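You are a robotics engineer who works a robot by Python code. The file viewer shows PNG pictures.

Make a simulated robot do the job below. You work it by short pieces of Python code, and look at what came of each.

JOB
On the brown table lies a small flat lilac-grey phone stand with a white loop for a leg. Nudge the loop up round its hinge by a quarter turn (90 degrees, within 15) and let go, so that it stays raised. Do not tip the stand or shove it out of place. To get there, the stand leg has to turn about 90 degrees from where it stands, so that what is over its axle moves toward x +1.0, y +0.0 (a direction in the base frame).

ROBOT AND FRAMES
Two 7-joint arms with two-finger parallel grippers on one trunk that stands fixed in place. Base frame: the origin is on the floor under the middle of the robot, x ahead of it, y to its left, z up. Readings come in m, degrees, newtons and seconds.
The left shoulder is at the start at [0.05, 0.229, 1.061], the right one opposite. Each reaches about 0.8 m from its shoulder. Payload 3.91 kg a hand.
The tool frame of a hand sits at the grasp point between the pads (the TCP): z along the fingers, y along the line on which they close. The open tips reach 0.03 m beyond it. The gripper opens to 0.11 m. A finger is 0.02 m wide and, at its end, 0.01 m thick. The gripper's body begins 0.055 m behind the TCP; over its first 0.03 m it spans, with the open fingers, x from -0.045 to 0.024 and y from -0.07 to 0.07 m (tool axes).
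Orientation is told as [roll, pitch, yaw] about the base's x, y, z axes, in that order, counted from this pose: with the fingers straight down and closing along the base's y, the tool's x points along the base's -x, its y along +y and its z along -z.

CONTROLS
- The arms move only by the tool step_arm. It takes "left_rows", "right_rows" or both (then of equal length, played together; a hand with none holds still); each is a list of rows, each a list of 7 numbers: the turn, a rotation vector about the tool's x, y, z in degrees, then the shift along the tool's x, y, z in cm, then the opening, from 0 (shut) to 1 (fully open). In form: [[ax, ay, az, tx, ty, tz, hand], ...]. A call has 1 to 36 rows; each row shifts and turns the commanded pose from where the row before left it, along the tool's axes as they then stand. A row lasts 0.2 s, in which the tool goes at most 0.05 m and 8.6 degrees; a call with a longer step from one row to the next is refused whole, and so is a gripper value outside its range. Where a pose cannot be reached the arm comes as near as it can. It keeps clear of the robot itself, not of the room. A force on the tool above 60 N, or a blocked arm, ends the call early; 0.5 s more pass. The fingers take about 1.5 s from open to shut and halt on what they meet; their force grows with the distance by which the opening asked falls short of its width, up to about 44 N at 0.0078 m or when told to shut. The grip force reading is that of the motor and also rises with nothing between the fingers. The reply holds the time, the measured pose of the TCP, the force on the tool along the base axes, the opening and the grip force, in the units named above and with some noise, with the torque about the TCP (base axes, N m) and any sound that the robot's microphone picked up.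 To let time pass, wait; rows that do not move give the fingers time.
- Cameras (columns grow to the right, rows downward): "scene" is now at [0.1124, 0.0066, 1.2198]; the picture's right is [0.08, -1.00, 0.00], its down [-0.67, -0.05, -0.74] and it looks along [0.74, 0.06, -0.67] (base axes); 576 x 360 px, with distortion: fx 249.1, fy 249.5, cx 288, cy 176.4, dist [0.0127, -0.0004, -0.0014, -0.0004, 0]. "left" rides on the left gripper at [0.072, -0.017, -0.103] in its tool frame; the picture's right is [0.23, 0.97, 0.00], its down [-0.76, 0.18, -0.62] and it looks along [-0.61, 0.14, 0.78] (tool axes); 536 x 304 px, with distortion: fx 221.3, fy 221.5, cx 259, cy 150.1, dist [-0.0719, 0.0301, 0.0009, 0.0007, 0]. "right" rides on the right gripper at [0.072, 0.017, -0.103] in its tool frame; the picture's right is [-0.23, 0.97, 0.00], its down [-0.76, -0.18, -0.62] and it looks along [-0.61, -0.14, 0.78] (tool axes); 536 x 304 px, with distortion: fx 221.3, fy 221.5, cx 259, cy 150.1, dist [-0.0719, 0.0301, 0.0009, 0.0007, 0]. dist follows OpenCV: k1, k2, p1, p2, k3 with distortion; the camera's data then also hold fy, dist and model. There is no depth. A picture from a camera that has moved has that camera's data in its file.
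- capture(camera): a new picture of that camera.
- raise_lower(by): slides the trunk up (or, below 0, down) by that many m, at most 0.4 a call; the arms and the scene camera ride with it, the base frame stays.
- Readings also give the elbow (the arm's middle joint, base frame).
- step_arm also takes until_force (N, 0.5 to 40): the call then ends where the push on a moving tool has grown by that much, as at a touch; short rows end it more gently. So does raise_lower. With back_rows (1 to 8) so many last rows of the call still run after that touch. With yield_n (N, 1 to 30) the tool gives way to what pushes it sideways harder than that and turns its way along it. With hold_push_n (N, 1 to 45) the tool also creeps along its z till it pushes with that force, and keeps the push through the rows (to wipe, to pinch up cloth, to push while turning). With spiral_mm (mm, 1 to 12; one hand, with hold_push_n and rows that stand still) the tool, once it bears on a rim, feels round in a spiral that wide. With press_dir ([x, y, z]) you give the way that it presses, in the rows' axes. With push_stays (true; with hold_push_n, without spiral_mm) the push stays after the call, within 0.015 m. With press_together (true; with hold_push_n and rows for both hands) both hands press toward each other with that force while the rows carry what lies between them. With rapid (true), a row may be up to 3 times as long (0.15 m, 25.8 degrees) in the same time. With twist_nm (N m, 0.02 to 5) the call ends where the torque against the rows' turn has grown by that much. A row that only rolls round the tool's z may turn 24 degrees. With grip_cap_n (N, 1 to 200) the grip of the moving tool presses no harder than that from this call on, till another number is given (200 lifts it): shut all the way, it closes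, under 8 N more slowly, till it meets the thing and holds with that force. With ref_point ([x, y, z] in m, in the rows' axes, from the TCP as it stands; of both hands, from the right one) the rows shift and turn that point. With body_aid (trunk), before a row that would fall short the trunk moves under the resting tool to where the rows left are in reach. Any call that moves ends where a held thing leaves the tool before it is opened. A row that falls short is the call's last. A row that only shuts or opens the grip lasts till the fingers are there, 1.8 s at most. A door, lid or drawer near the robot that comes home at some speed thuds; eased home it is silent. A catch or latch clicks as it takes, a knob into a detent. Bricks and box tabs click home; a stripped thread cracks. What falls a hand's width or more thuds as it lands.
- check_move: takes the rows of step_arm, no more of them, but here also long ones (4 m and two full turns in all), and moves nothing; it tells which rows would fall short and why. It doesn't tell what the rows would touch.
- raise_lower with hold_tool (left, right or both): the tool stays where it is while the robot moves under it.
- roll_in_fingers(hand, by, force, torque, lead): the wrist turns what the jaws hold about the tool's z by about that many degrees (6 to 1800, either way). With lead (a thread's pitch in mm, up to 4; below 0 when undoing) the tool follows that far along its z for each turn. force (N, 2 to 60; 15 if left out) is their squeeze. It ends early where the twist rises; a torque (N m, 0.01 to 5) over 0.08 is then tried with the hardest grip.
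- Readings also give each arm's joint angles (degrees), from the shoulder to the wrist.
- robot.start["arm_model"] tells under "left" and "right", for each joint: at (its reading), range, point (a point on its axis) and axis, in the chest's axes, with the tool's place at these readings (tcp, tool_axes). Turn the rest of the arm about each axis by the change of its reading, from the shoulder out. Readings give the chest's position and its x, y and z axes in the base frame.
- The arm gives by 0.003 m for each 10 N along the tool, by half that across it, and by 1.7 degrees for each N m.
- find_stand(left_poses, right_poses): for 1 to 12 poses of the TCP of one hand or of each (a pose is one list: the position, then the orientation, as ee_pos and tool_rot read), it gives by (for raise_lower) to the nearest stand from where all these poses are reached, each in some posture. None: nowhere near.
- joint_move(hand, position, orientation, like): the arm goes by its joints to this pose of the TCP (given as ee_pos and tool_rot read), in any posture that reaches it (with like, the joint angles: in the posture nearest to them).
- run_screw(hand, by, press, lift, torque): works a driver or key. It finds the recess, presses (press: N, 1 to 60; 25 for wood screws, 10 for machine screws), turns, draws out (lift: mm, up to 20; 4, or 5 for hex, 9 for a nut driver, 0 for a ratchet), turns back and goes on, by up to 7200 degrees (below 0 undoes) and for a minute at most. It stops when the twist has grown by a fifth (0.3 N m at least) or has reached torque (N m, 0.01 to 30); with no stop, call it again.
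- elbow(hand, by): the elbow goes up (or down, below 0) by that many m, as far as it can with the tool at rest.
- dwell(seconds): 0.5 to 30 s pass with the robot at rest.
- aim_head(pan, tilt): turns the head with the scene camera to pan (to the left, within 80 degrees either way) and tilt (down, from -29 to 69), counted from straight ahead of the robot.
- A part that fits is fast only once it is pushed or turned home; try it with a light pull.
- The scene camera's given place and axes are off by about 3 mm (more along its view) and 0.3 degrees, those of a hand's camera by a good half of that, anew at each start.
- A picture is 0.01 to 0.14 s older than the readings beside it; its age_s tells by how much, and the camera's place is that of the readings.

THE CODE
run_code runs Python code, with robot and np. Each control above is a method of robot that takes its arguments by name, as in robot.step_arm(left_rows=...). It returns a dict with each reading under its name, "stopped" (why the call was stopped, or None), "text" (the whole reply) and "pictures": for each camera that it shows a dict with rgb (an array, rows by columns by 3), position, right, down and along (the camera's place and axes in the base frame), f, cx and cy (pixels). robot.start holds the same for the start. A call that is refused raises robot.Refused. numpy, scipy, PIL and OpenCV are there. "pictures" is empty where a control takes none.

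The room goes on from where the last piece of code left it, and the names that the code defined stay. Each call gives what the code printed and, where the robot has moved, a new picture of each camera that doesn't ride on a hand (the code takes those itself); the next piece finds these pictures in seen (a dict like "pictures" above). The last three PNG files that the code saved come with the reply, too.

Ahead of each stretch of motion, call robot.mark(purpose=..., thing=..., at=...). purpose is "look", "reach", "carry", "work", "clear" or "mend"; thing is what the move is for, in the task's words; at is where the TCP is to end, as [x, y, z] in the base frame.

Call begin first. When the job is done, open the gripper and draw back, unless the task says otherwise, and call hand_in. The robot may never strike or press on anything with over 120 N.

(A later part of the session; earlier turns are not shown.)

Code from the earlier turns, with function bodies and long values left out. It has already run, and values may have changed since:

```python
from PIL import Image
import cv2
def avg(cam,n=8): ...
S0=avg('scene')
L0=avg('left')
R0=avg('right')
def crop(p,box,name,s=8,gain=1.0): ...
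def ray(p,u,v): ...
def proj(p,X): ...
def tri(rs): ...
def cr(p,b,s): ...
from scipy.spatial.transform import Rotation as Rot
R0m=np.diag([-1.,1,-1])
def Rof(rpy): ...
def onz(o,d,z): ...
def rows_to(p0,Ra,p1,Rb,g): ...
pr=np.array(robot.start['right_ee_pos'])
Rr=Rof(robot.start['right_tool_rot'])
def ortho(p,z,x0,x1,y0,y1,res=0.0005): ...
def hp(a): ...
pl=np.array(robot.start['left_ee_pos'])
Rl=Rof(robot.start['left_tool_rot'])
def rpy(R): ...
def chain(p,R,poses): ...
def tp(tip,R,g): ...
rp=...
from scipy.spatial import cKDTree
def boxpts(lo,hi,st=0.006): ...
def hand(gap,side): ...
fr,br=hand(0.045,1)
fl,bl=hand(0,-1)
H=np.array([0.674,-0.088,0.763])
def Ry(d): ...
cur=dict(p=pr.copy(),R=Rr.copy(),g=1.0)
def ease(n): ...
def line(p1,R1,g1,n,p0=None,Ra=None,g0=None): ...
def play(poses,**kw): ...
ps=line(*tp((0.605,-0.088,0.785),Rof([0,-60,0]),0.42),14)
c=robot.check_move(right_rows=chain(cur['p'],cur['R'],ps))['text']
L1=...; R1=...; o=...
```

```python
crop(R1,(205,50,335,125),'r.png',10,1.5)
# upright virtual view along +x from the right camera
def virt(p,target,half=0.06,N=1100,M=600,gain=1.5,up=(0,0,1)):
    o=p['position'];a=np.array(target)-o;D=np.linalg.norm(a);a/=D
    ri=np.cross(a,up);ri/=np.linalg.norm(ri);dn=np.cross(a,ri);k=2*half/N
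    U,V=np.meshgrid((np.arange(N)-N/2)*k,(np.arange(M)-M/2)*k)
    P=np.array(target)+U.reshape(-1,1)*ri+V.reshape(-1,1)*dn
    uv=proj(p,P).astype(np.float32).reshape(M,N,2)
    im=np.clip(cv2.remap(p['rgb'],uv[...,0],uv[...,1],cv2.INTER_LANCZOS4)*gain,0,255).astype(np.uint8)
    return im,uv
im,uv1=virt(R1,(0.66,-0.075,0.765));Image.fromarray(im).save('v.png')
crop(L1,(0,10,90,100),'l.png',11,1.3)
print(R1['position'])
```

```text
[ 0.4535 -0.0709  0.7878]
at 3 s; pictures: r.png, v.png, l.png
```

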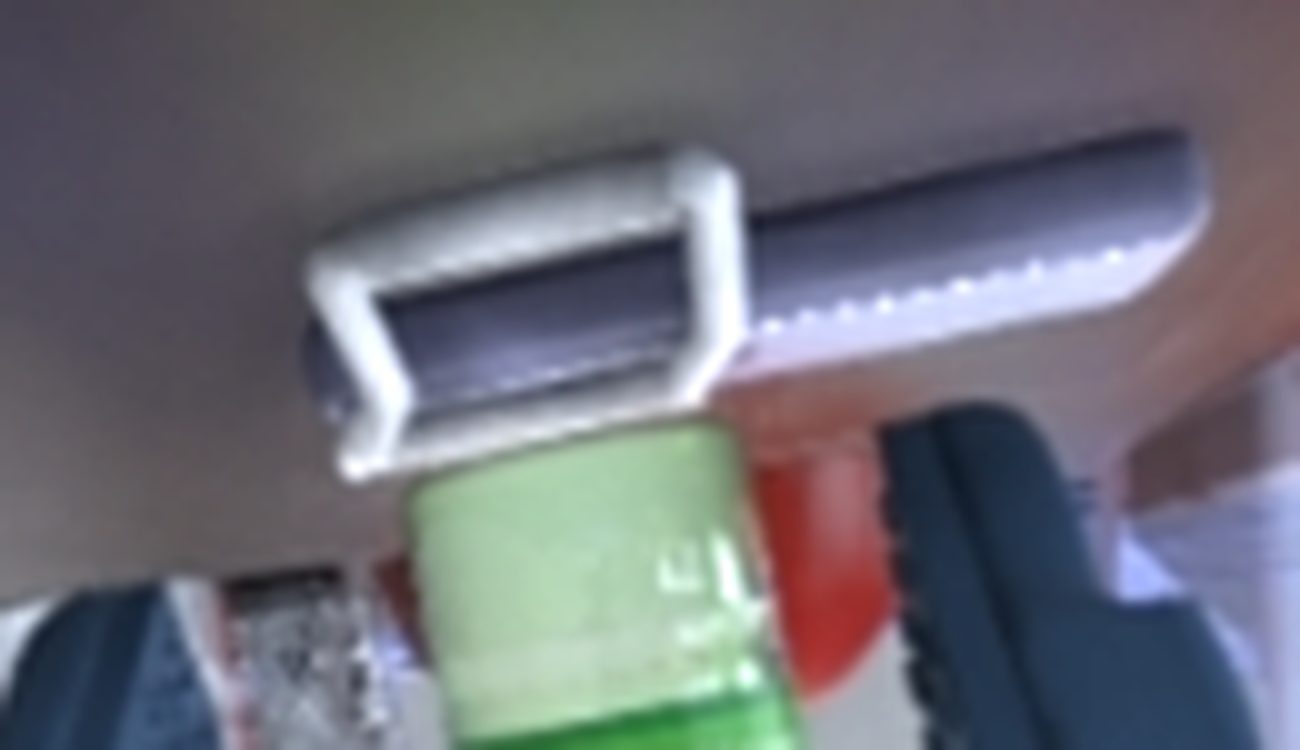

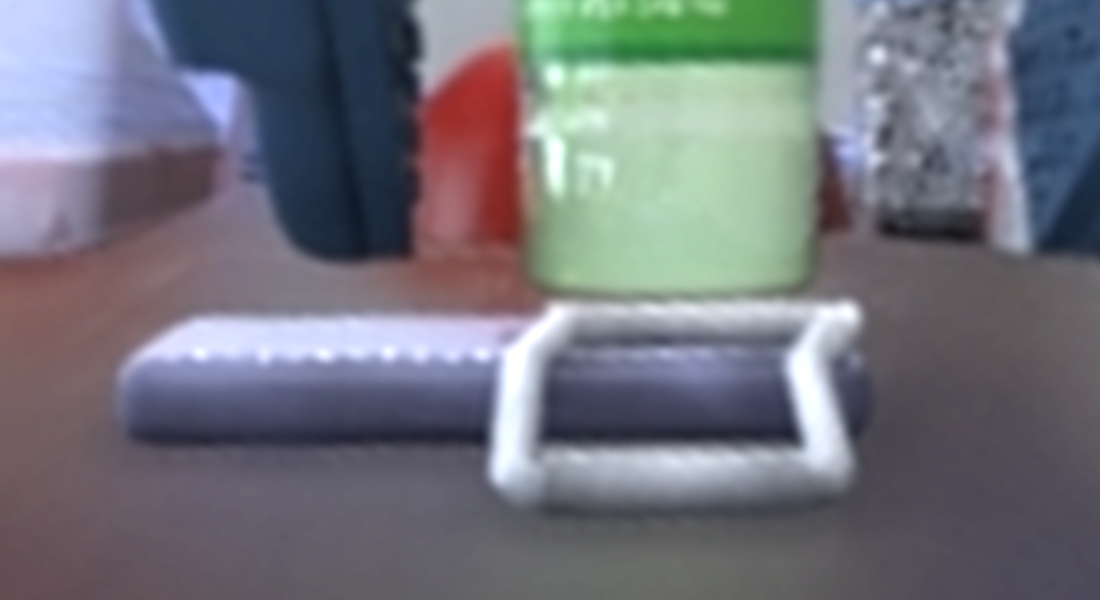

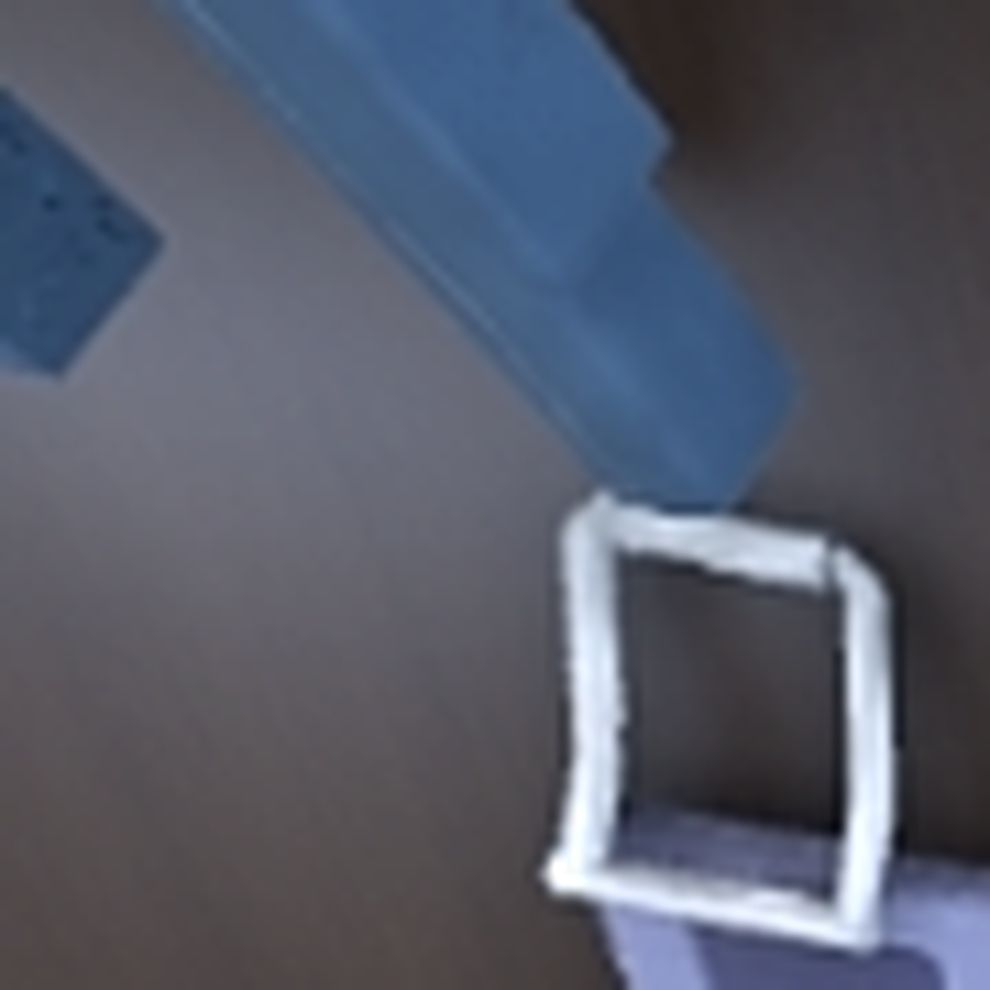

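```python
from scipy.optimize import least_squares
def px(b,s_): return lambda X,Y:(b[0]+X/s_-.5,b[1]+Y/s_-.5)
ps_=px((305,145),16);pl_=px((40,45),11);pr_=px((370,80),12);pv=lambda X,Y:tuple(uv1[Y,X])
V=dict(S0=(S0,0),L0=(L0,1),L1=(L1,1),R0=(R0,2),R1=(R1,2))
obs=dict(
A=[('S0',ps_(618,332)),('L0',pl_(138,494)),('R1',pv(838,320))],
B=[('S0',ps_(448,322)),('L0',pl_(418,546)),('R1',pv(562,320))],
C=[('S0',ps_(592,525)),('L0',pl_(150,135)),('R1',pv(828,474))],
D=[('S0',ps_(424,522)),('L0',pl_(420,192)),('R0',pr_(433,197)),('R1',pv(516,477))],
E=[('S0',ps_(622,228)),('L0',pl_(235,725))],
G=[('S0',ps_(160,205)),('R0',pr_(668,605)),('R1',pv(197,317))],
kL=[('S0',ps_(420,390)),('L0',pl_(432,420)),('R0',pr_(430,400)),('R1',pv(522,362))],
kR=[('S0',ps_(597,395)),('L0',pl_(160,370)),('R1',pv(807,362))],
lab=[('S0',ps_(398,272)),('L0',pl_(520,668))],lab2=[('S0',ps_(558,278)),('L0',pl_(280,628))])
p1=np.array(o['right_ee_pos']);
def toolpose(p,side):
    al=np.array([-.6074,-.142*side,.7816]);ri=np.array([-.2268*side,.9739,0]);dn=np.cross(al,ri)
    M=np.array([p['right'],p['down'],p['along']]).T@np.array([ri,dn,al]); M=Rot.from_matrix(M).as_matrix()
    return p['position']-M@np.array([.072,.0165*side,-.103]),M
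t1,Q1=toolpose(R1,1);t0,Q0=toolpose(R0,1);tl,Ql=toolpose(L1,-1);print(t1,rpy(Q1),t0,rpy(Q0),tl,rpy(Ql))
h=0.0465/2
known=[('R0',px((320,65),9)(200,155),t0+Q0@[.01,.055,.03]),('R0',px((320,65),9)(200,398),t0+Q0@[-.01,.055,.03]),
('R0',px((110,105),9)(620,112),t0+Q0@[.01,-.055,.03]),('R0',px((110,105),9)(724,305),t0+Q0@[-.01,-.055,.03]),
('R1',px((205,50),10)(878,427),t1+Q1@[.01,h,.03]),('R1',px((205,50),10)(165,583),t1+Q1@[.01,-h,.03]),
('L1',px((0,10),11)(165,242),t1+Q1@[.01,-h,.03]),('L1',px((0,10),11)(62,378),t1+Q1@[-.01,-h,.03]),
('L1',px((0,0),4)(698,322),tl+Ql@[.01,-.055,.03]),('L1',px((0,0),4)(698,431),tl+Ql@[-.01,-.055,.03]),
('L1',px((0,0),2)(682,233),tl+Ql@[.01,.055,.03]),('L1',px((0,0),2)(658,277),tl+Ql@[-.01,.055,.03])]
# table's top front edge, found to sub-pixel
def edge(p,P,w):
    g=cv2.GaussianBlur(p['rgb'].astype(np.float32)[...,0],(0,0),0.7);out=[]
    for u,v in proj(p,P):
        u=int(round(u));v0=int(round(v)); 
        if v0-w-2<0 or not 0<=u<g.shape[1]: continue
        d=np.gradient(g[:,u])*(-1 if p is S0 else 1); k=v0-w+np.argmax(d[v0-w:v0+w+1]); out.append((u,k+.5*(d[k-1]-d[k+1])/(d[k-1]-2*d[k]+d[k+1])))
    return out
E_=[('R1',e) for e in edge(R1,[[.55,y,.747] for y in (-.18,-.14,-.1,-.07)],9)]+[('S0',e) for e in edge(S0,[[.5508,y,.747] for y in (-.15,-.05,.05)],2)]+[('L0',e) for e in edge(L0,[[.5508,y,.747] for y in (0.02,.1)],2)]+[('R0',e) for e in edge(R0,[[.5476,y,.747] for y in (-.2,-.1,0)],2)]
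names=list(obs)
def corr(p,c):
    B=np.array([p['right'],p['down'],p['along']]).T; B2=B@Rot.from_rotvec(c[3:]).as_matrix()
    q=dict(p);q.update(position=p['position']+B@c[:3],right=B2[:,0],down=B2[:,1],along=B2[:,2]);return q
def res(x):
    C=x[:18].reshape(3,6);P=x[21:].reshape(-1,3);W={k:corr(p,C[i]) for k,(p,i) in V.items()};r_=[]
    for n,X in zip(names,P):
        for k,uv in obs[n]: r_+=list((proj(W[k],X)[0]-uv)/0.5)
    for k,uv,X in known: r_+=list((proj(W[k],X)[0]-uv)/0.5)
    for k,uv in E_:
        a,b=proj(W[k],[onz(*ray(W[k],*uv),x[19])*[0,1,1]+[x[18]+x[20]*(onz(*ray(W[k],*uv),x[19])[1]+e),e,0] for e in (-.003,.003)])
        t=(b-a)/np.linalg.norm(b-a);d=uv-a;r_.append((t[0]*d[1]-t[1]*d[0])/0.6)
    r_+=list((C/np.array([[.003,.003,.005]+[.0052]*3]+[[.0017,.0017,.003]+[.003]*3]*2)).ravel());r_.append(x[20]/.02)
    return np.array(r_)
x0=np.r_[np.zeros(18),.55,.747,0,np.ravel([tri([ray(V[k][0],*uv) for k,uv in obs[n]])[0] for n in names])]
sol=least_squares(res,x0,loss='soft_l1',x_scale=0.001);CC=sol.x[:18].reshape(3,6)
print(CC,'\ntable',sol.x[18:21],'rms',np.sqrt(np.mean(sol.fun**2)));print(np.round(sol.fun,1))
PT=dict(zip(names,sol.x[21:].reshape(-1,3)))
for n in names: print(n,PT[n])
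R1c=corr(R1,CC[2])
def onx(o,d,x): return o+d*(x-o[0])/d[0]
print('body bottom',onx(*ray(R1c,*pv(300,441)),0.670),'top',onx(*ray(R1c,*pv(300,355)),0.671),'bar bottom',onx(*ray(R1c,*pv(670,508)),PT['C'][0]),'top',onx(*ray(R1c,*pv(670,446)),PT['C'][0]))
print('sides',onx(*ray(R1c,*pv(491,468)),0.633),onx(*ray(R1c,*pv(853,468)),0.633),onx(*ray(R1c,*pv(502,365)),0.657),onx(*ray(R1c,*pv(826,365)),0.657))
```

```text
[ 0.5788 -0.0869  0.7987] [np.float64(-0.38113992472673397), np.float64(-59.998433842561056), np.float64(0.525382175720093)] [ 0.4933 -0.2983  0.9911] [np.float64(-0.025324216372481386), np.float64(0.004650159952005773), np.float64(0.01068761742682282)] [0.5682 0.1561 0.9399] [np.float64(-0.10330822021940132), np.float64(-0.10301127722333304), np.float64(0.00483058030529729)]
[[ 0.0003 -0.0009  0.006  -0.0004  0.0007  0.0016]
 [-0.0002  0.0006  0.0033  0.0013  0.0027  0.0058]
 [-0.0009 -0.0002  0.0004 -0.0014  0.0057  0.0053]] 
table [0.5524 0.7477 0.0063] rms 1.0869731199038182
[ 0.8  0.1  0.4 -0.1  0.   0.2 -0.7  0.1 -0.3  0.1 -0.  -0.1 -0.1  0.8
 -0.4  0.3  0.1 -0.1 -0.7  0.1 -0.2  0.1  1.6  0.3 -0.6 -0.2 -0.   0.
 -0.   0.   0.9  0.2 -0.3  0.1  0.5  0.  -0.   0.1  0.1  1.1  0.6 -2.4
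 -0.6  0.1 -0.1  0.8  0.3  0.1 -0.2  0.4 -0.   0.1 -0.   0.   0.1 -0.2
  0.1 -0.1 -0.4 -0.6  0.   1.1  0.1  0.2  0.6  2.9 -2.1 -0.4  1.8 -1.3
  1.7 -2.4 -0.2 -0.5 -0.1  0.2 -0.1  2.9 -0.2 -2.1 -0.1  0.7  0.8  0.4
 -0.2 -0.5 -1.  -1.5 -0.6  0.9  0.4 -0.5  0.7 -7.3  0.1 -0.3  1.2 -0.1
  0.1  0.3 -0.1  0.4  1.1  0.4  0.9  1.9 -0.5 -0.1  0.1 -0.5  1.9  1.8
  0.3]
A [ 0.674  -0.1084  0.7614]
B [ 0.6743 -0.0761  0.7614]
C [ 0.6318 -0.1005  0.7516]
D [ 0.6319 -0.0711  0.7514]
E [ 0.7104 -0.1117  0.7565]
G [ 0.7084 -0.0275  0.7582]
kL [ 0.6584 -0.0717  0.7588]
kR [ 0.6579 -0.1025  0.7588]
lab [ 0.6915 -0.0693  0.7586]
lab2 [ 0.6913 -0.0983  0.7597]
body bottom [ 0.67   -0.0459  0.7481] top [ 0.671 -0.046  0.758] bar bottom [ 0.6318 -0.0855  0.7484] top [ 0.6318 -0.0855  0.7544]
sides [ 0.633  -0.0685  0.7521] [ 0.633  -0.1032  0.7519] [ 0.657  -0.0693  0.7587] [ 0.657  -0.1043  0.7584]
at 3 s; pictures: none, as the robot has not moved
```

```python
Q=Rof([0,-62,0]); tcp=np.array([0.648,-0.0872,0.751])-Q@[.01,0,.03]
ps=line(tcp,Q,0.40,12)
H=np.array([0.6742,-0.0872,0.7622])
def arc(p,R,C,deg,n,g):
    return [(C+Ry(deg*t)@(p-C),Ry(deg*t)@R,g) for t in ease(n)]
c=robot.check_move(right_rows=chain(cur['p'],cur['R'],ps+arc(tcp,Q,H,45,12,0.3)))['text'];print(c)
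robot.mark(purpose='reach',thing='white loop leg of the phone stand',at=[float(v) for v in tcp])
o=play(ps,until_force=6)
S2=avg('scene');L2=avg('left');R2=avg('right')
im,uv2=virt(corr(R2,CC[2]),(0.655,-0.08,0.76),gain=1.7);Image.fromarray(im).save('v.png')
crop(L2,(20,25,130,125),'l.png',9,1.3)
print(toolpose(R2,1)[0],rpy(toolpose(R2,1)[1]))
```

```text
every row is in reach
aim [ 0.6262 -0.0872  0.7739] [  0. -62.   0.]
time: 6.3
right_ee_pos: [0.6259, -0.0883, 0.7743]
right_tool_rot: [-0.2, -62.1, 0.2]
right_wrist_force: [0.1, -0.2, -0.4]
right_ft_torque: [0.02, 0.02, -0.01]
right_finger_gap: 0.0438
right_gripper_force: 0.0
right_joint angles: [91.5, 15.0, -130.9, 85.6, -164.4, 56.4, -58.4]
right_elbow: [0.3549, -0.2909, 1.0572]
right joints allow a turn about the tool's z of: [230.0, -130.0]
trunk travel left (down, up): [-0.281, 0.222]
chest position: [0.0004, -0.0004, 1.0606]
chest axes: [[1.0, 0.0, -0.0001], [0.0, 1.0, 0.0], [0.0001, 0.0, 1.0]]
head pan, tilt: [4.5, 42.3]
[ 0.627  -0.087   0.7718] [np.float64(-0.07489449772841489), np.float64(-62.05350437513856), np.float64(0.09815065155870492)]
at 6 s; pictures: scene, v.png, l.png
```

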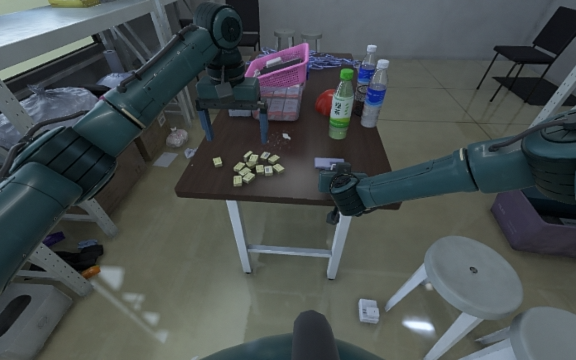

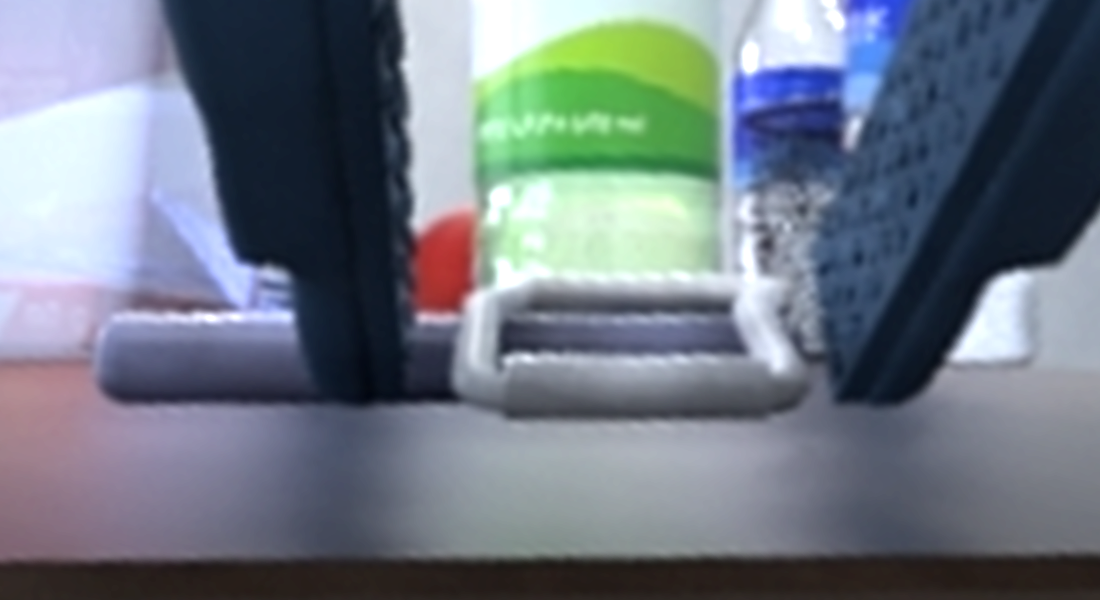

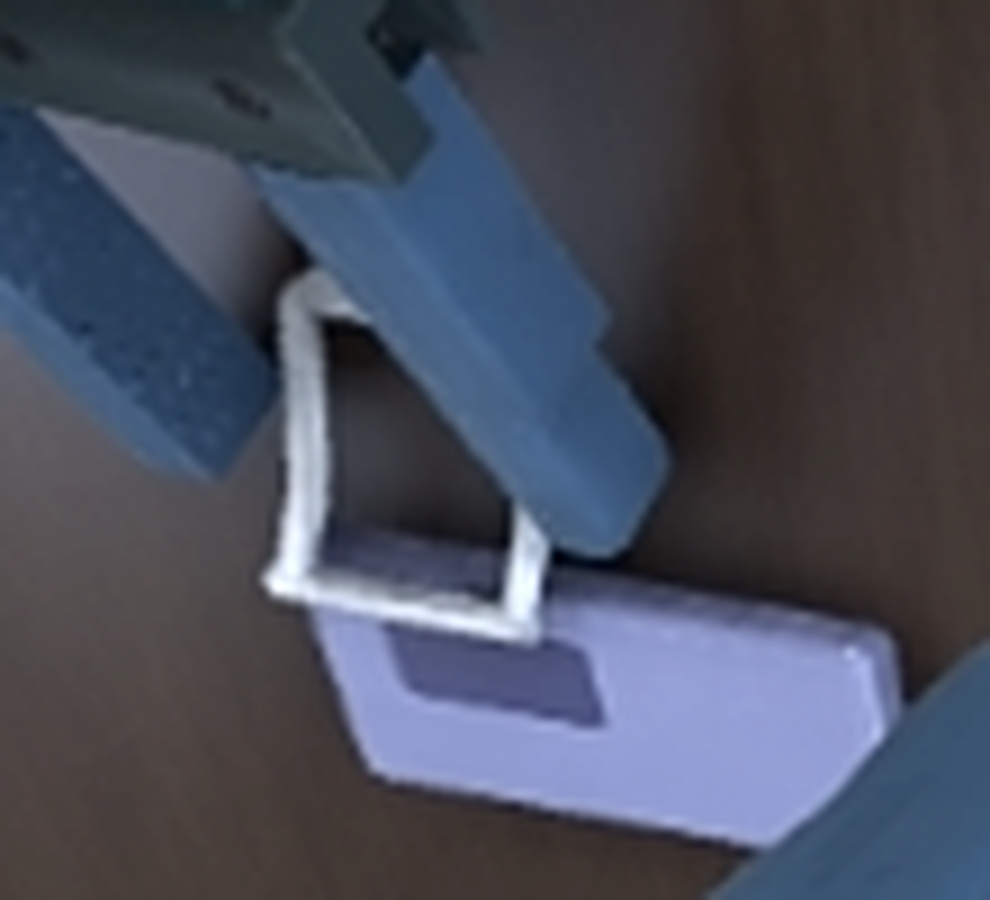

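```python
robot.mark(purpose='reach',thing='white loop leg of the phone stand',at=[float(v) for v in cur['p']])
o=play([(cur['p'],cur['R'],0.0)],grip_cap_n=5)
def look():
    global Sx,Lx,Rx,uvx
    Sx=avg('scene');Lx=avg('left');Rx=avg('right')
    im,uvx=virt(corr(Rx,CC[2]),(0.665,-0.078,0.772),gain=1.7,M=800);Image.fromarray(im).save('v.png')
    crop(Lx,(20,25,130,125),'l.png',9,1.3)
    print(toolpose(Rx,1)[0],np.round(rpy(toolpose(Rx,1)[1]),1))
    return Sx,Lx,Rx
S3,L3,R3=look()
```

```text
aim [ 0.6262 -0.0872  0.7739] [  0. -62.   0.]
time: 7.8
right_ee_pos: [0.6271, -0.0866, 0.7741]
right_tool_rot: [-0.1, -62.1, 0.1]
right_wrist_force: [0.2, -0.3, -0.1]
right_mean force: [0.08, -0.07, -0.08]
right_ft_torque: [0.02, 0.04, 0.03]
right_finger_gap: 0.0339
right_gripper_force: 5.3
right_joint angles: [92.2, 14.2, -132.1, 85.4, -163.9, 56.1, -57.2]
right_elbow: [0.3533, -0.2913, 1.0609]
right joints allow a turn about the tool's z of: [230.0, -130.0]
trunk travel left (down, up): [-0.281, 0.222]
chest position: [0.0004, -0.0004, 1.0611]
chest axes: [[1.0, 0.0, 0.0], [0.0, 1.0, 0.0], [0.0, 0.0, 1.0]]
head pan, tilt: [4.5, 42.3]
[ 0.6251 -0.0855  0.7735] [ -0.  -62.1   0.1]
at 8 s; pictures: scene, v.png, l.png
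```

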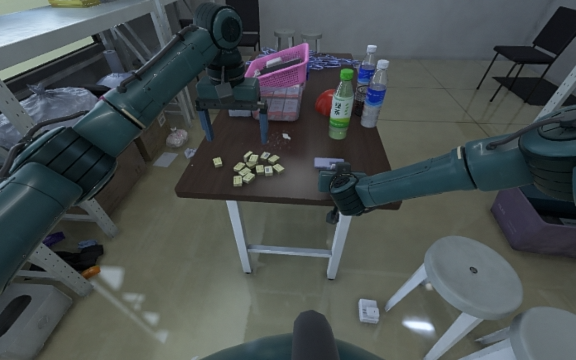

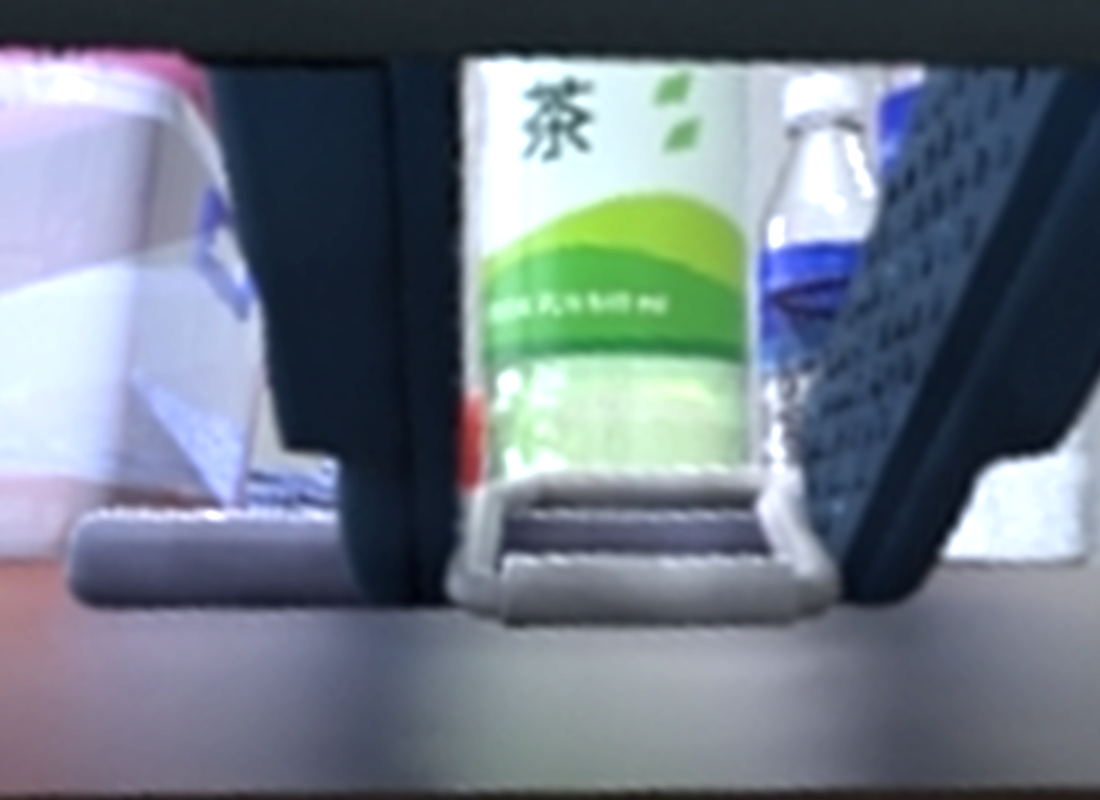

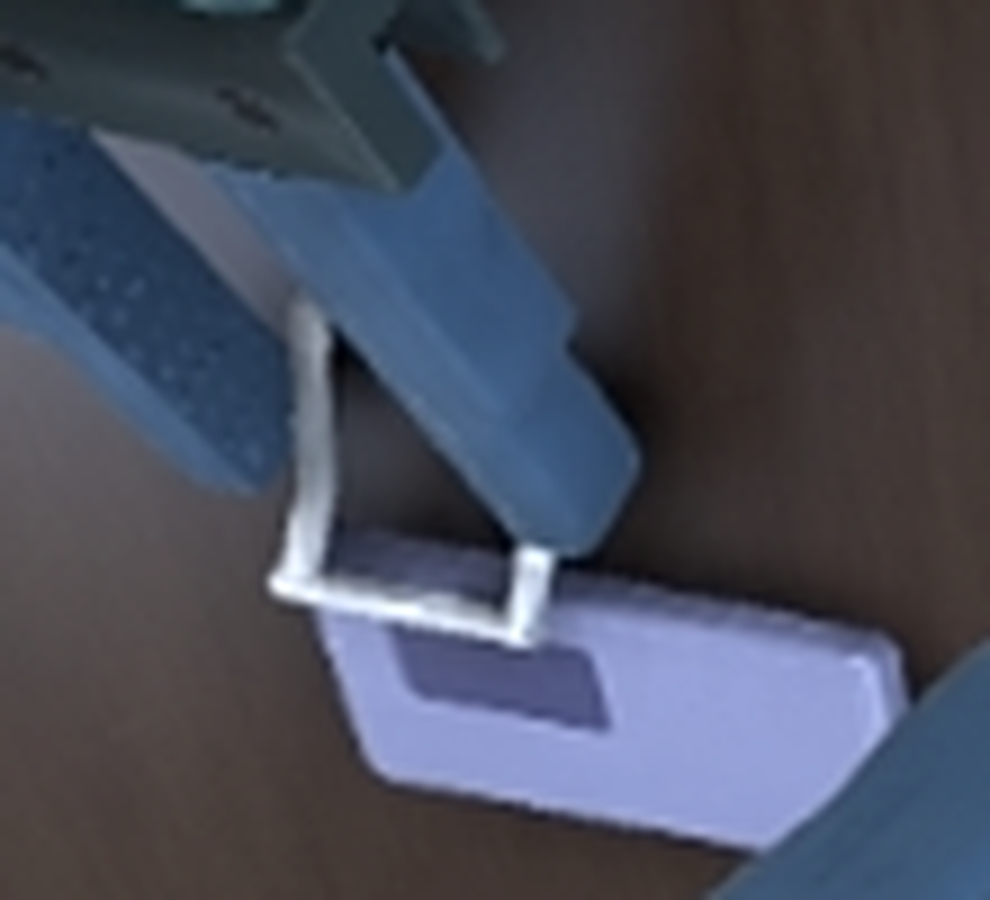

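```python
ps=arc(cur['p'],cur['R'],H,45,13,0.0)
c=robot.check_move(right_rows=chain(cur['p'],cur['R'],ps))['text'];print(c)
if 'every row' in c:
    robot.mark(purpose='work',thing='white loop leg of the phone stand',at=[float(v) for v in ps[-1][0]])
    o=play(ps,until_force=10)
    S4,L4,R4=look()
```

```text
every row is in reach
aim [ 0.6485 -0.0872  0.8044] [  0. -17.   0.]
time: 10.9
right_ee_pos: [0.6486, -0.0876, 0.8061]
right_tool_rot: [0.2, -17.0, 0.0]
right_wrist_force: [-0.2, 0.1, 0.2]
right_ft_torque: [-0.01, 0.03, -0.01]
right_finger_gap: 0.0342
right_gripper_force: 6.0
right_joint angles: [92.7, 9.1, -114.1, 52.2, -85.3, 60.4, -135.1]
right_elbow: [0.3586, -0.2583, 1.066]
right joints allow a turn about the tool's z of: [310.0, -30.0]
trunk travel left (down, up): [-0.281, 0.222]
chest position: [-0.0006, 0.0006, 1.0611]
chest axes: [[1.0, 0.0, 0.0], [0.0, 1.0, 0.0001], [0.0, -0.0001, 1.0]]
head pan, tilt: [4.5, 42.3]
[ 0.6486 -0.0866  0.8029] [  0.2 -17.1   0. ]
at 11 s; pictures: scene, v.png, l.png
```

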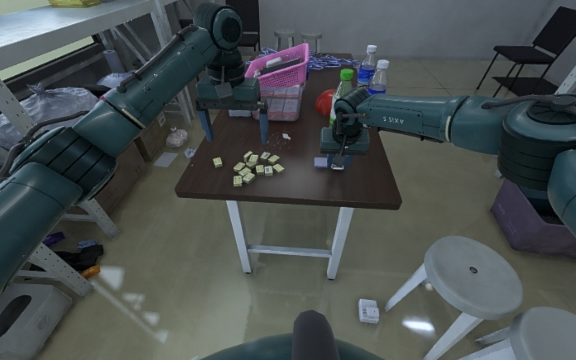

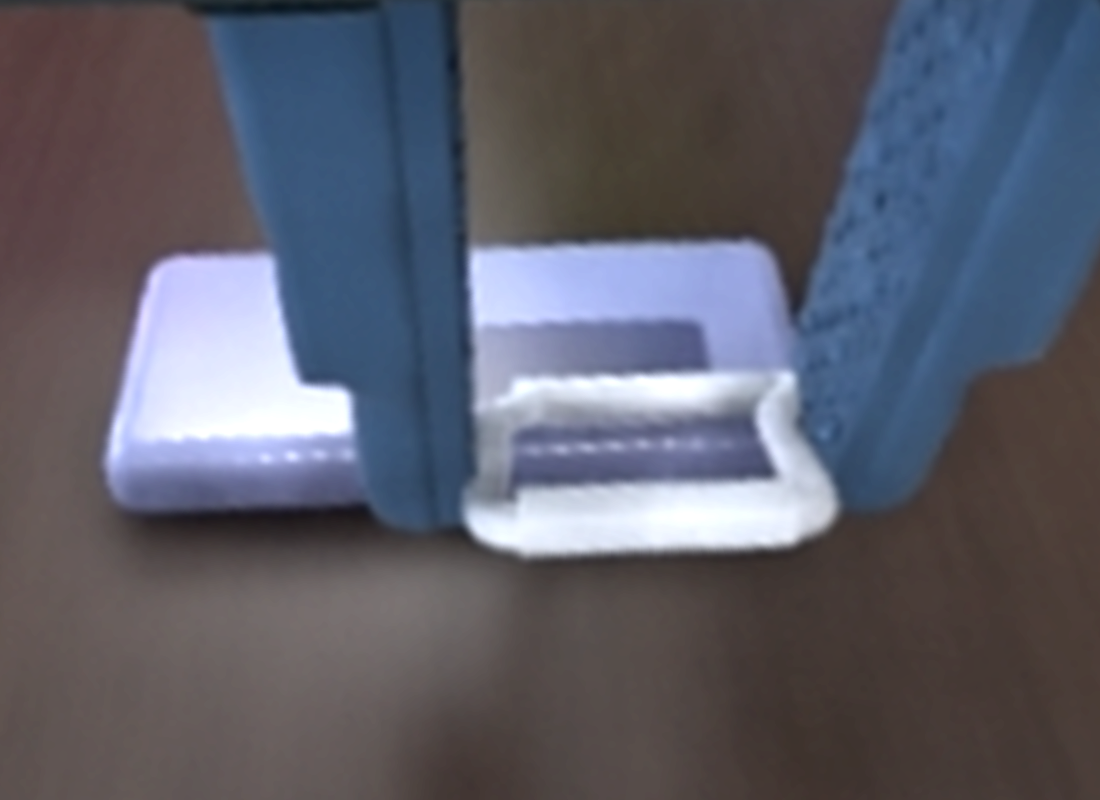

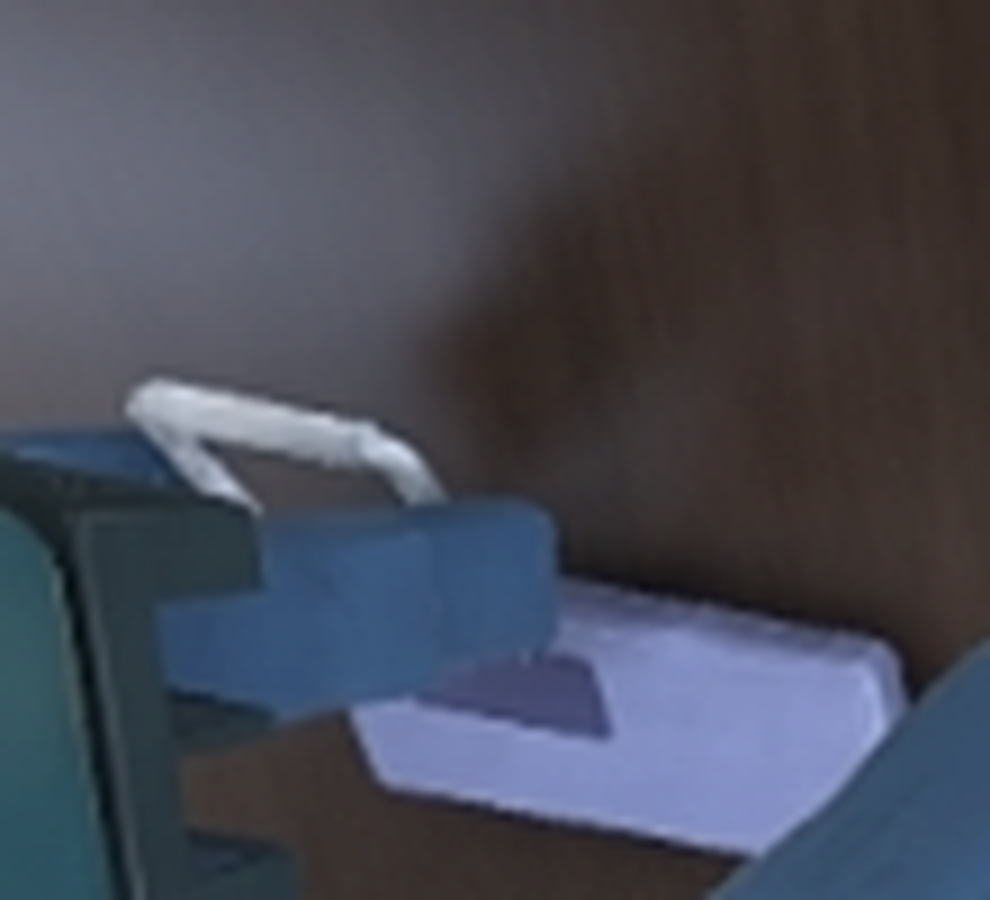

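```python
def meas(vxy,lxy,R_,L_,uv):
    return tri([ray(corr(R_,CC[2]),*uv[vxy[1],vxy[0]]),ray(corr(L_,CC[1]),*px((20,25),9)(*lxy))])
D4=meas((495,517),(385,452),R4,L4,uvx);C4=meas((808,510),(152,402),R4,L4,uvx);print(D4,C4)
R4c=corr(R4,CC[2]);h4=onz(*ray(R4c,*uvx[397,650]),0.7614);print('hinge',h4)
m=(D4[0]+C4[0])/2; a0=np.degrees(np.arctan2(0.7515-0.7614,0.6742-0.6318))
print('turned',np.degrees(np.arctan2(m[2]-h4[2],h4[0]-m[0]))-a0,np.hypot(*(m-h4)[[0,2]]))
print('far edge',onz(*ray(R4c,*uvx[256,180]),0.758),onz(*ray(R4c,*uvx[240,740]),0.758))
for L_,xy in ((L2,(604,727)),(L3,(610,731)),(L4,(611,739))): print(onz(*ray(corr(L2,CC[1]),*px((20,25),9)(*xy)),0.7585))
H2=H+[0.001,0,0]
Q=Rof([0,-64,0]); tcp2=H2+[-0.020,0,0.0134]-Q@[-0.002,0,0.03]
back=line(tcp2,Q,0.41,10)
print(robot.check_move(right_rows=chain(cur['p'],cur['R'],back+arc(tcp2,Q,H2,46,13,0.0)))['text'])
for p_,R_,g_ in back: print(p_+R_@[.01,0,.03],p_+R_@[-.01,0,.03])
```

```text
(array([ 0.6382, -0.0714,  0.7824]), [np.float64(0.4), np.float64(0.4)]) (array([ 0.6379, -0.1   ,  0.7818]), [np.float64(0.4), np.float64(0.4)])
hinge [ 0.6762 -0.0907  0.7614]
turned 41.62810348209096 0.04341310425677763
far edge [ 0.712  -0.0296  0.758 ] [ 0.7112 -0.1072  0.758 ]
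[ 0.6916 -0.0697  0.7585]
[ 0.6922 -0.0689  0.7585]
[ 0.6937 -0.0691  0.7585]
every row is in reach
[ 0.6479 -0.0872  0.7724] [ 0.6669 -0.0872  0.7786]
[ 0.6482 -0.0872  0.7712] [ 0.6668 -0.0872  0.7785]
[ 0.6487 -0.0872  0.7695] [ 0.6666 -0.0872  0.7785]
[ 0.6493 -0.0872  0.7678] [ 0.666  -0.0872  0.7788]
[ 0.6498 -0.0872  0.7664] [ 0.665  -0.0872  0.7794]
[ 0.6502 -0.0872  0.7654] [ 0.6636 -0.0872  0.7802]
[ 0.6503 -0.0872  0.7649] [ 0.6619 -0.0872  0.7812]
[ 0.6502 -0.0872  0.7648] [ 0.6603 -0.0872  0.782 ]
[ 0.65   -0.0872  0.7648] [ 0.6591 -0.0872  0.7826]
[ 0.6499 -0.0872  0.7648] [ 0.6587 -0.0872  0.7828]
at 11 s; pictures: scene
```

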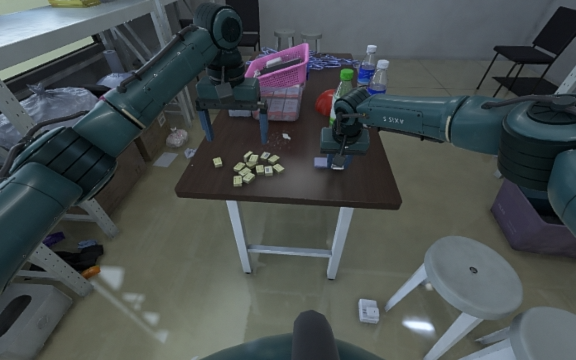

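```python
H2=np.array([0.6758,-0.0872,0.7625])
Q=Rof([0,-66,0]); tcp2=H2+[-0.0205,0,0.0125]-Q@[-0.002,0,0.03]
ps=[(cur['p'],cur['R'],0.41)]+line(tcp2,Q,0.41,10,g0=0.41)
c=robot.check_move(right_rows=chain(cur['p'],cur['R'],ps+arc(tcp2,Q,H2,48,13,0.0)))['text'];print(c)
if 'every row' in c:
    robot.mark(purpose='reach',thing='white loop leg of the phone stand',at=[float(v) for v in tcp2])
    o=play(ps)
    S5,L5,R5=look()
```

```text
every row is in reach
aim [ 0.6271 -0.0872  0.7854] [  0. -66.   0.]
time: 13.8
right_ee_pos: [0.6283, -0.0877, 0.7863]
right_tool_rot: [0.1, -66.0, 0.2]
right_wrist_force: [0.2, -1.0, -0.1]
right_ft_torque: [0.07, -0.01, 0.02]
right_finger_gap: 0.045
right_gripper_force: 0.0
right_joint angles: [98.7, 7.3, -144.0, 86.4, -164.2, 56.4, -43.4]
right_elbow: [0.3573, -0.257, 1.094]
right joints allow a turn about the tool's z of: [220.0, -130.0]
trunk travel left (down, up): [-0.281, 0.222]
chest position: [-0.0005, 0.0007, 1.0616]
chest axes: [[1.0, 0.0, -0.0001], [0.0, 1.0, -0.0002], [0.0001, 0.0002, 1.0]]
head pan, tilt: [4.5, 42.3]
[ 0.6276 -0.0862  0.7836] [  0.2 -66.1   0.2]
at 14 s; pictures: scene, v.png, l.png
```

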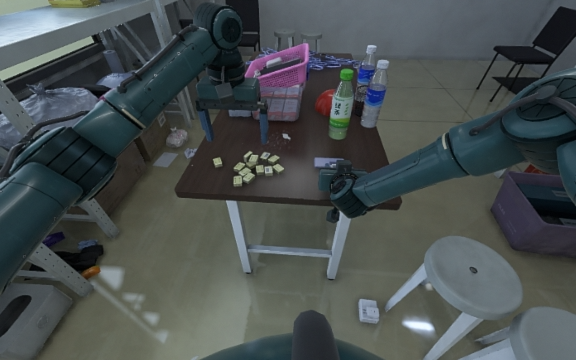

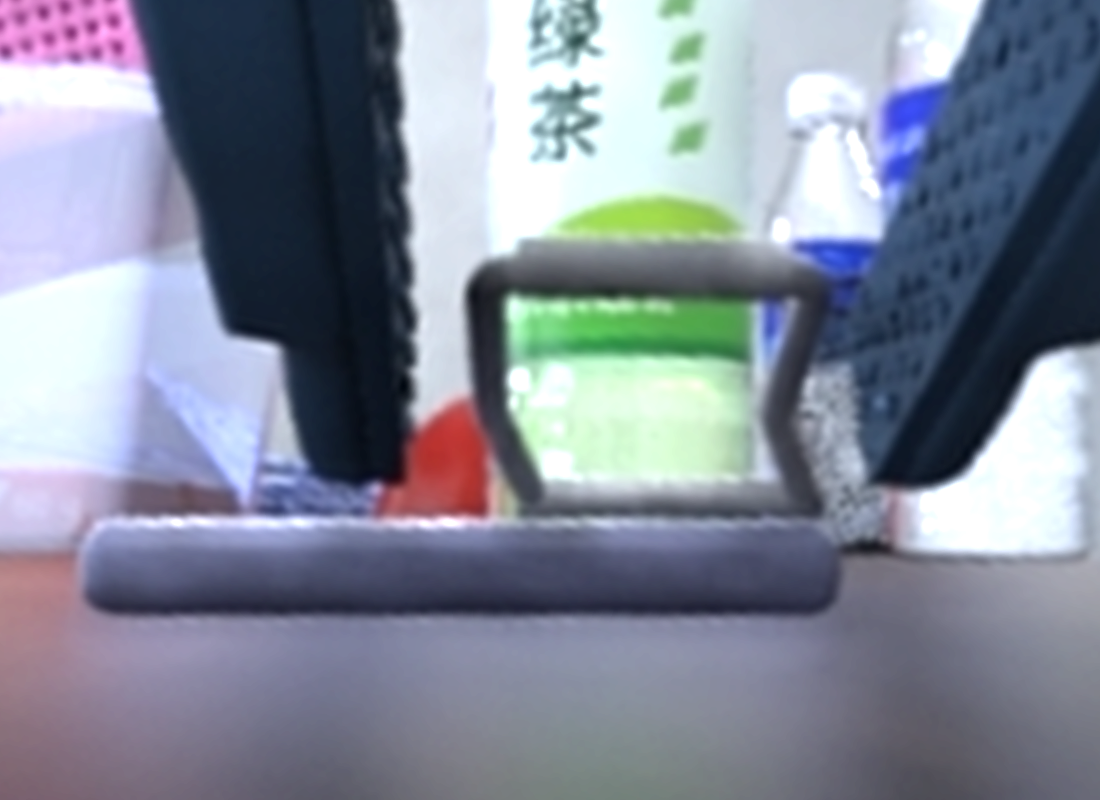

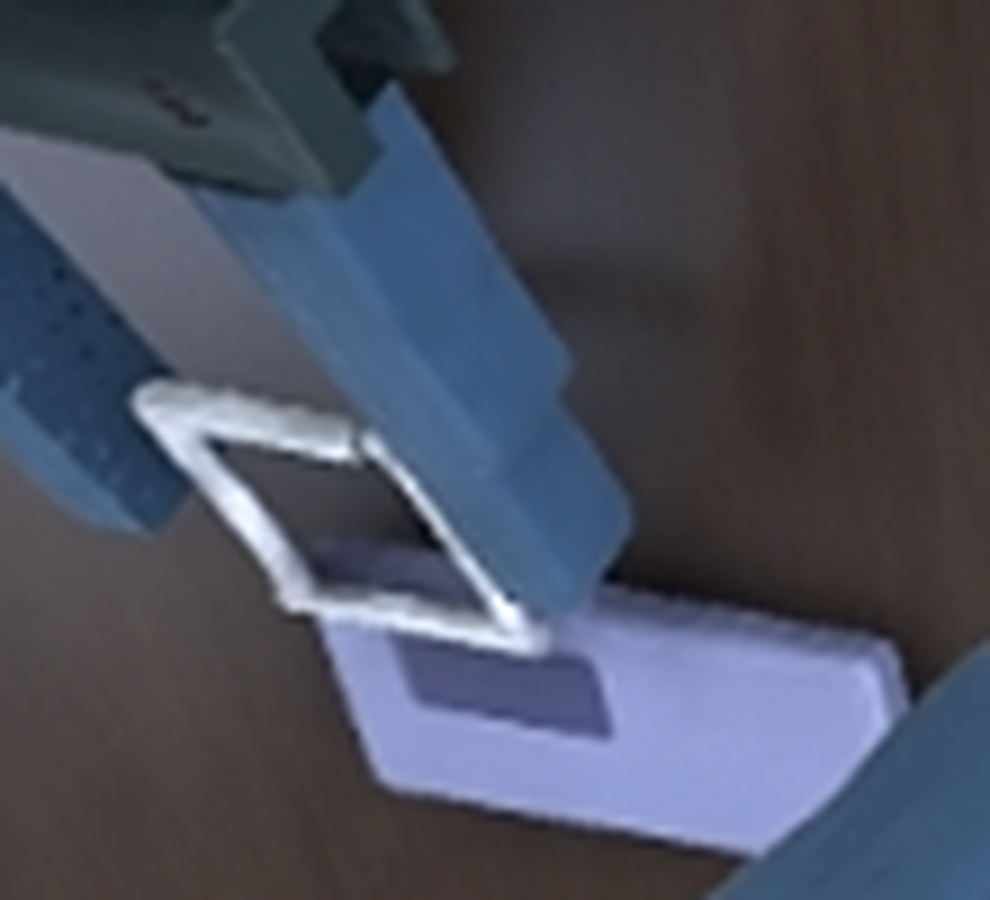

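```python
R5c=corr(R5,CC[2]);h5=onx(*ray(R5c,*uvx[499,670]),0.676);f5=onx(*ray(R5c,*uvx[269,650]),0.6382)
ang=np.degrees(np.arcsin((f5[2]-h5[2])/0.0435))-a0;print(h5,f5,ang)
rest=float(np.clip(91-ang,45,49))
ps=arc(cur['p'],cur['R'],H2,rest,13,0.0)
c=robot.check_move(right_rows=chain(cur['p'],cur['R'],ps))['text'];print(rest,c)
if 'every row' in c:
    robot.mark(purpose='work',thing='white loop leg of the phone stand',at=[float(v) for v in ps[-1][0]])
    o=play([(cur['p'],cur['R'],0.0)],grip_cap_n=5)
    if 0.030<o['right_finger_gap']<0.038:
        o=play(ps,until_force=10)
    S6,L6,R6=look()
```

```text
[ 0.676  -0.0924  0.7614] [ 0.6382 -0.0861  0.782 ] 41.41870802496141
49.0 every row is in reach
aim [ 0.6271 -0.0872  0.7854] [  0. -66.   0.]
time: 14.9
right_ee_pos: [0.6283, -0.0877, 0.7863]
right_tool_rot: [-0.2, -66.1, -0.1]
right_wrist_force: [0.0, -0.6, 0.4]
right_mean force: [0.0, 0.04, -0.09]
right_ft_torque: [-0.02, -0.03, 0.0]
right_finger_gap: 0.0339
right_gripper_force: 7.5
right_joint angles: [98.6, 7.2, -143.8, 86.3, -163.7, 56.7, -43.7]
right_elbow: [0.3576, -0.2561, 1.0895]
right joints allow a turn about the tool's z of: [220.0, -130.0]
trunk travel left (down, up): [-0.281, 0.222]
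chest position: [-0.0006, 0.0006, 1.0615]
chest axes: [[1.0, 0.0, 0.0], [0.0, 1.0, 0.0], [0.0, 0.0, 1.0]]
head pan, tilt: [4.5, 42.3]
aim [ 0.6611 -0.0872  0.8143] [  0. -17.   0.]
time: 17.9
right_ee_pos: [0.6602, -0.0867, 0.815]
right_tool_rot: [0.1, -17.1, 0.1]
right_wrist_force: [0.5, 0.4, 0.3]
right_ft_torque: [-0.03, -0.02, 0.01]
right_finger_gap: 0.0338
right_gripper_force: 7.3
right_joint angles: [93.2, 6.4, -115.1, 46.4, -81.7, 61.2, -139.0]
right_elbow: [0.3589, -0.2441, 1.0709]
right joints allow a turn about the tool's z of: [320.0, -30.0]
trunk travel left (down, up): [-0.281, 0.222]
chest position: [-0.0006, 0.0006, 1.0606]
chest axes: [[1.0, 0.0, 0.0], [0.0, 1.0, 0.0], [0.0, 0.0, 1.0]]
head pan, tilt: [4.5, 42.3]
[ 0.6604 -0.0867  0.8116] [  0.1 -17.   -0. ]
at 18 s; pictures: scene, v.png, l.png
```

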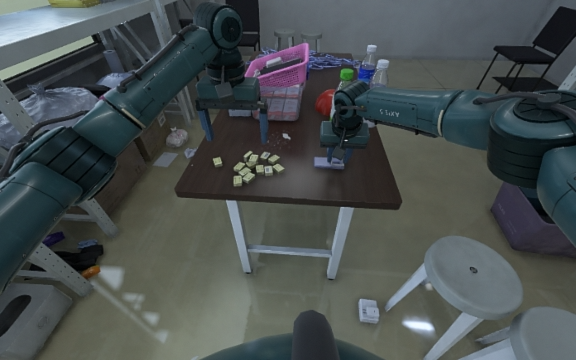

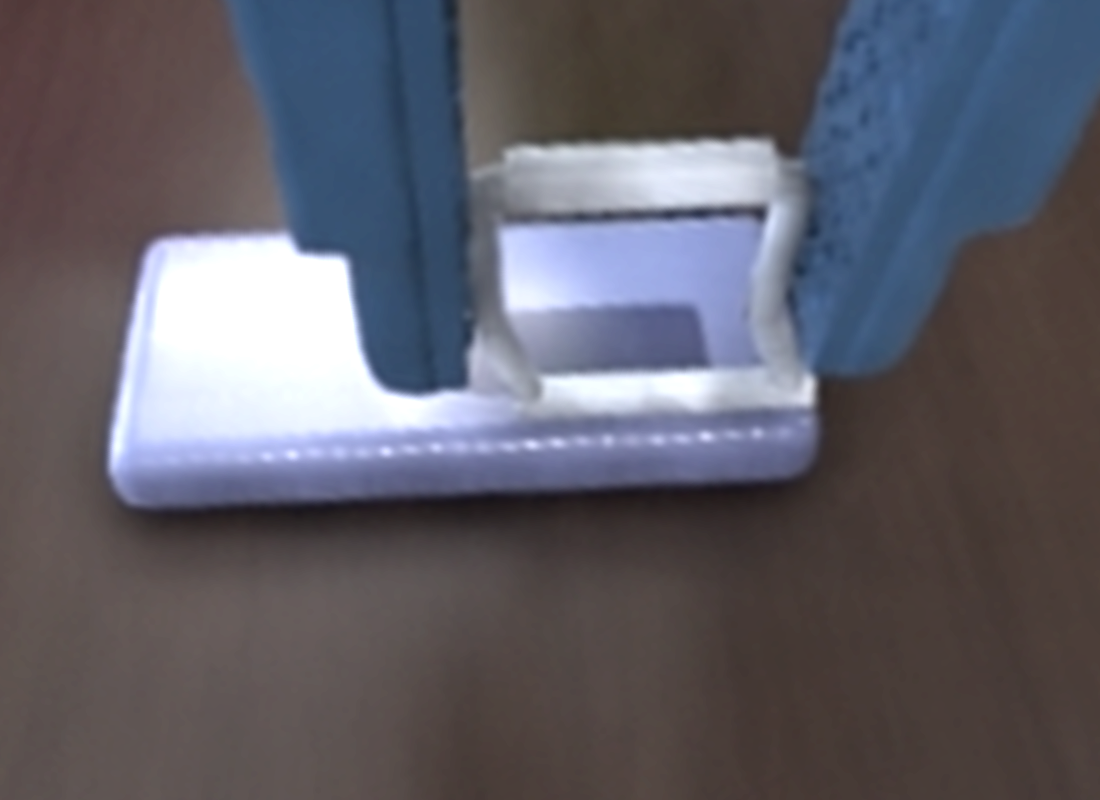

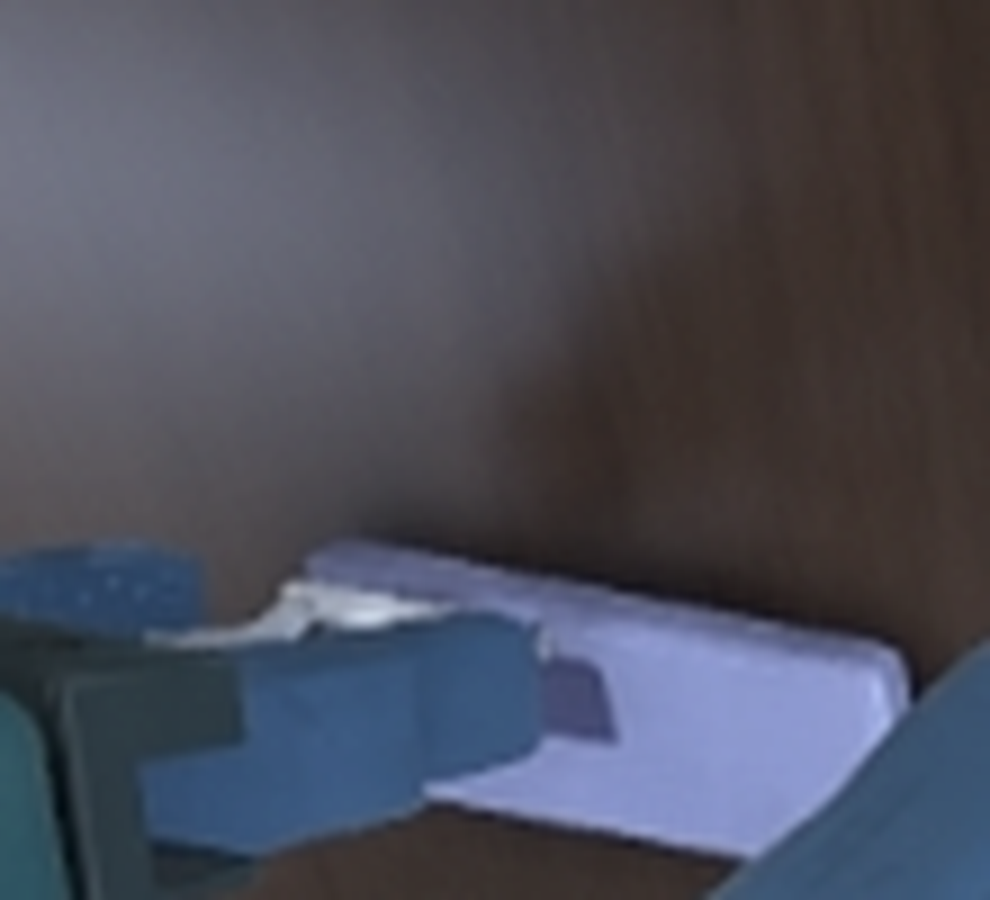

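```python
R6c=corr(R6,CC[2]);h6=onz(*ray(R6c,*uvx[392,670]),0.7614);o_,d_=ray(R6c,*uvx[179,640])
t=np.linspace(0.08,0.2,2400);P=o_+t[:,None]*d_;rr=np.hypot(P[:,0]-h6[0],P[:,2]-h6[2]);i=np.argmax(rr<0.0435);f6=P[i]
print(h6,f6,'turned',np.degrees(np.arctan2(f6[2]-h6[2],h6[0]-f6[0]))-a0)
```

```text
[ 0.6748 -0.093   0.7614] [ 0.6637 -0.0863  0.8035] turned 88.47450779962296
at 18 s; pictures: none, as the robot has not moved
```

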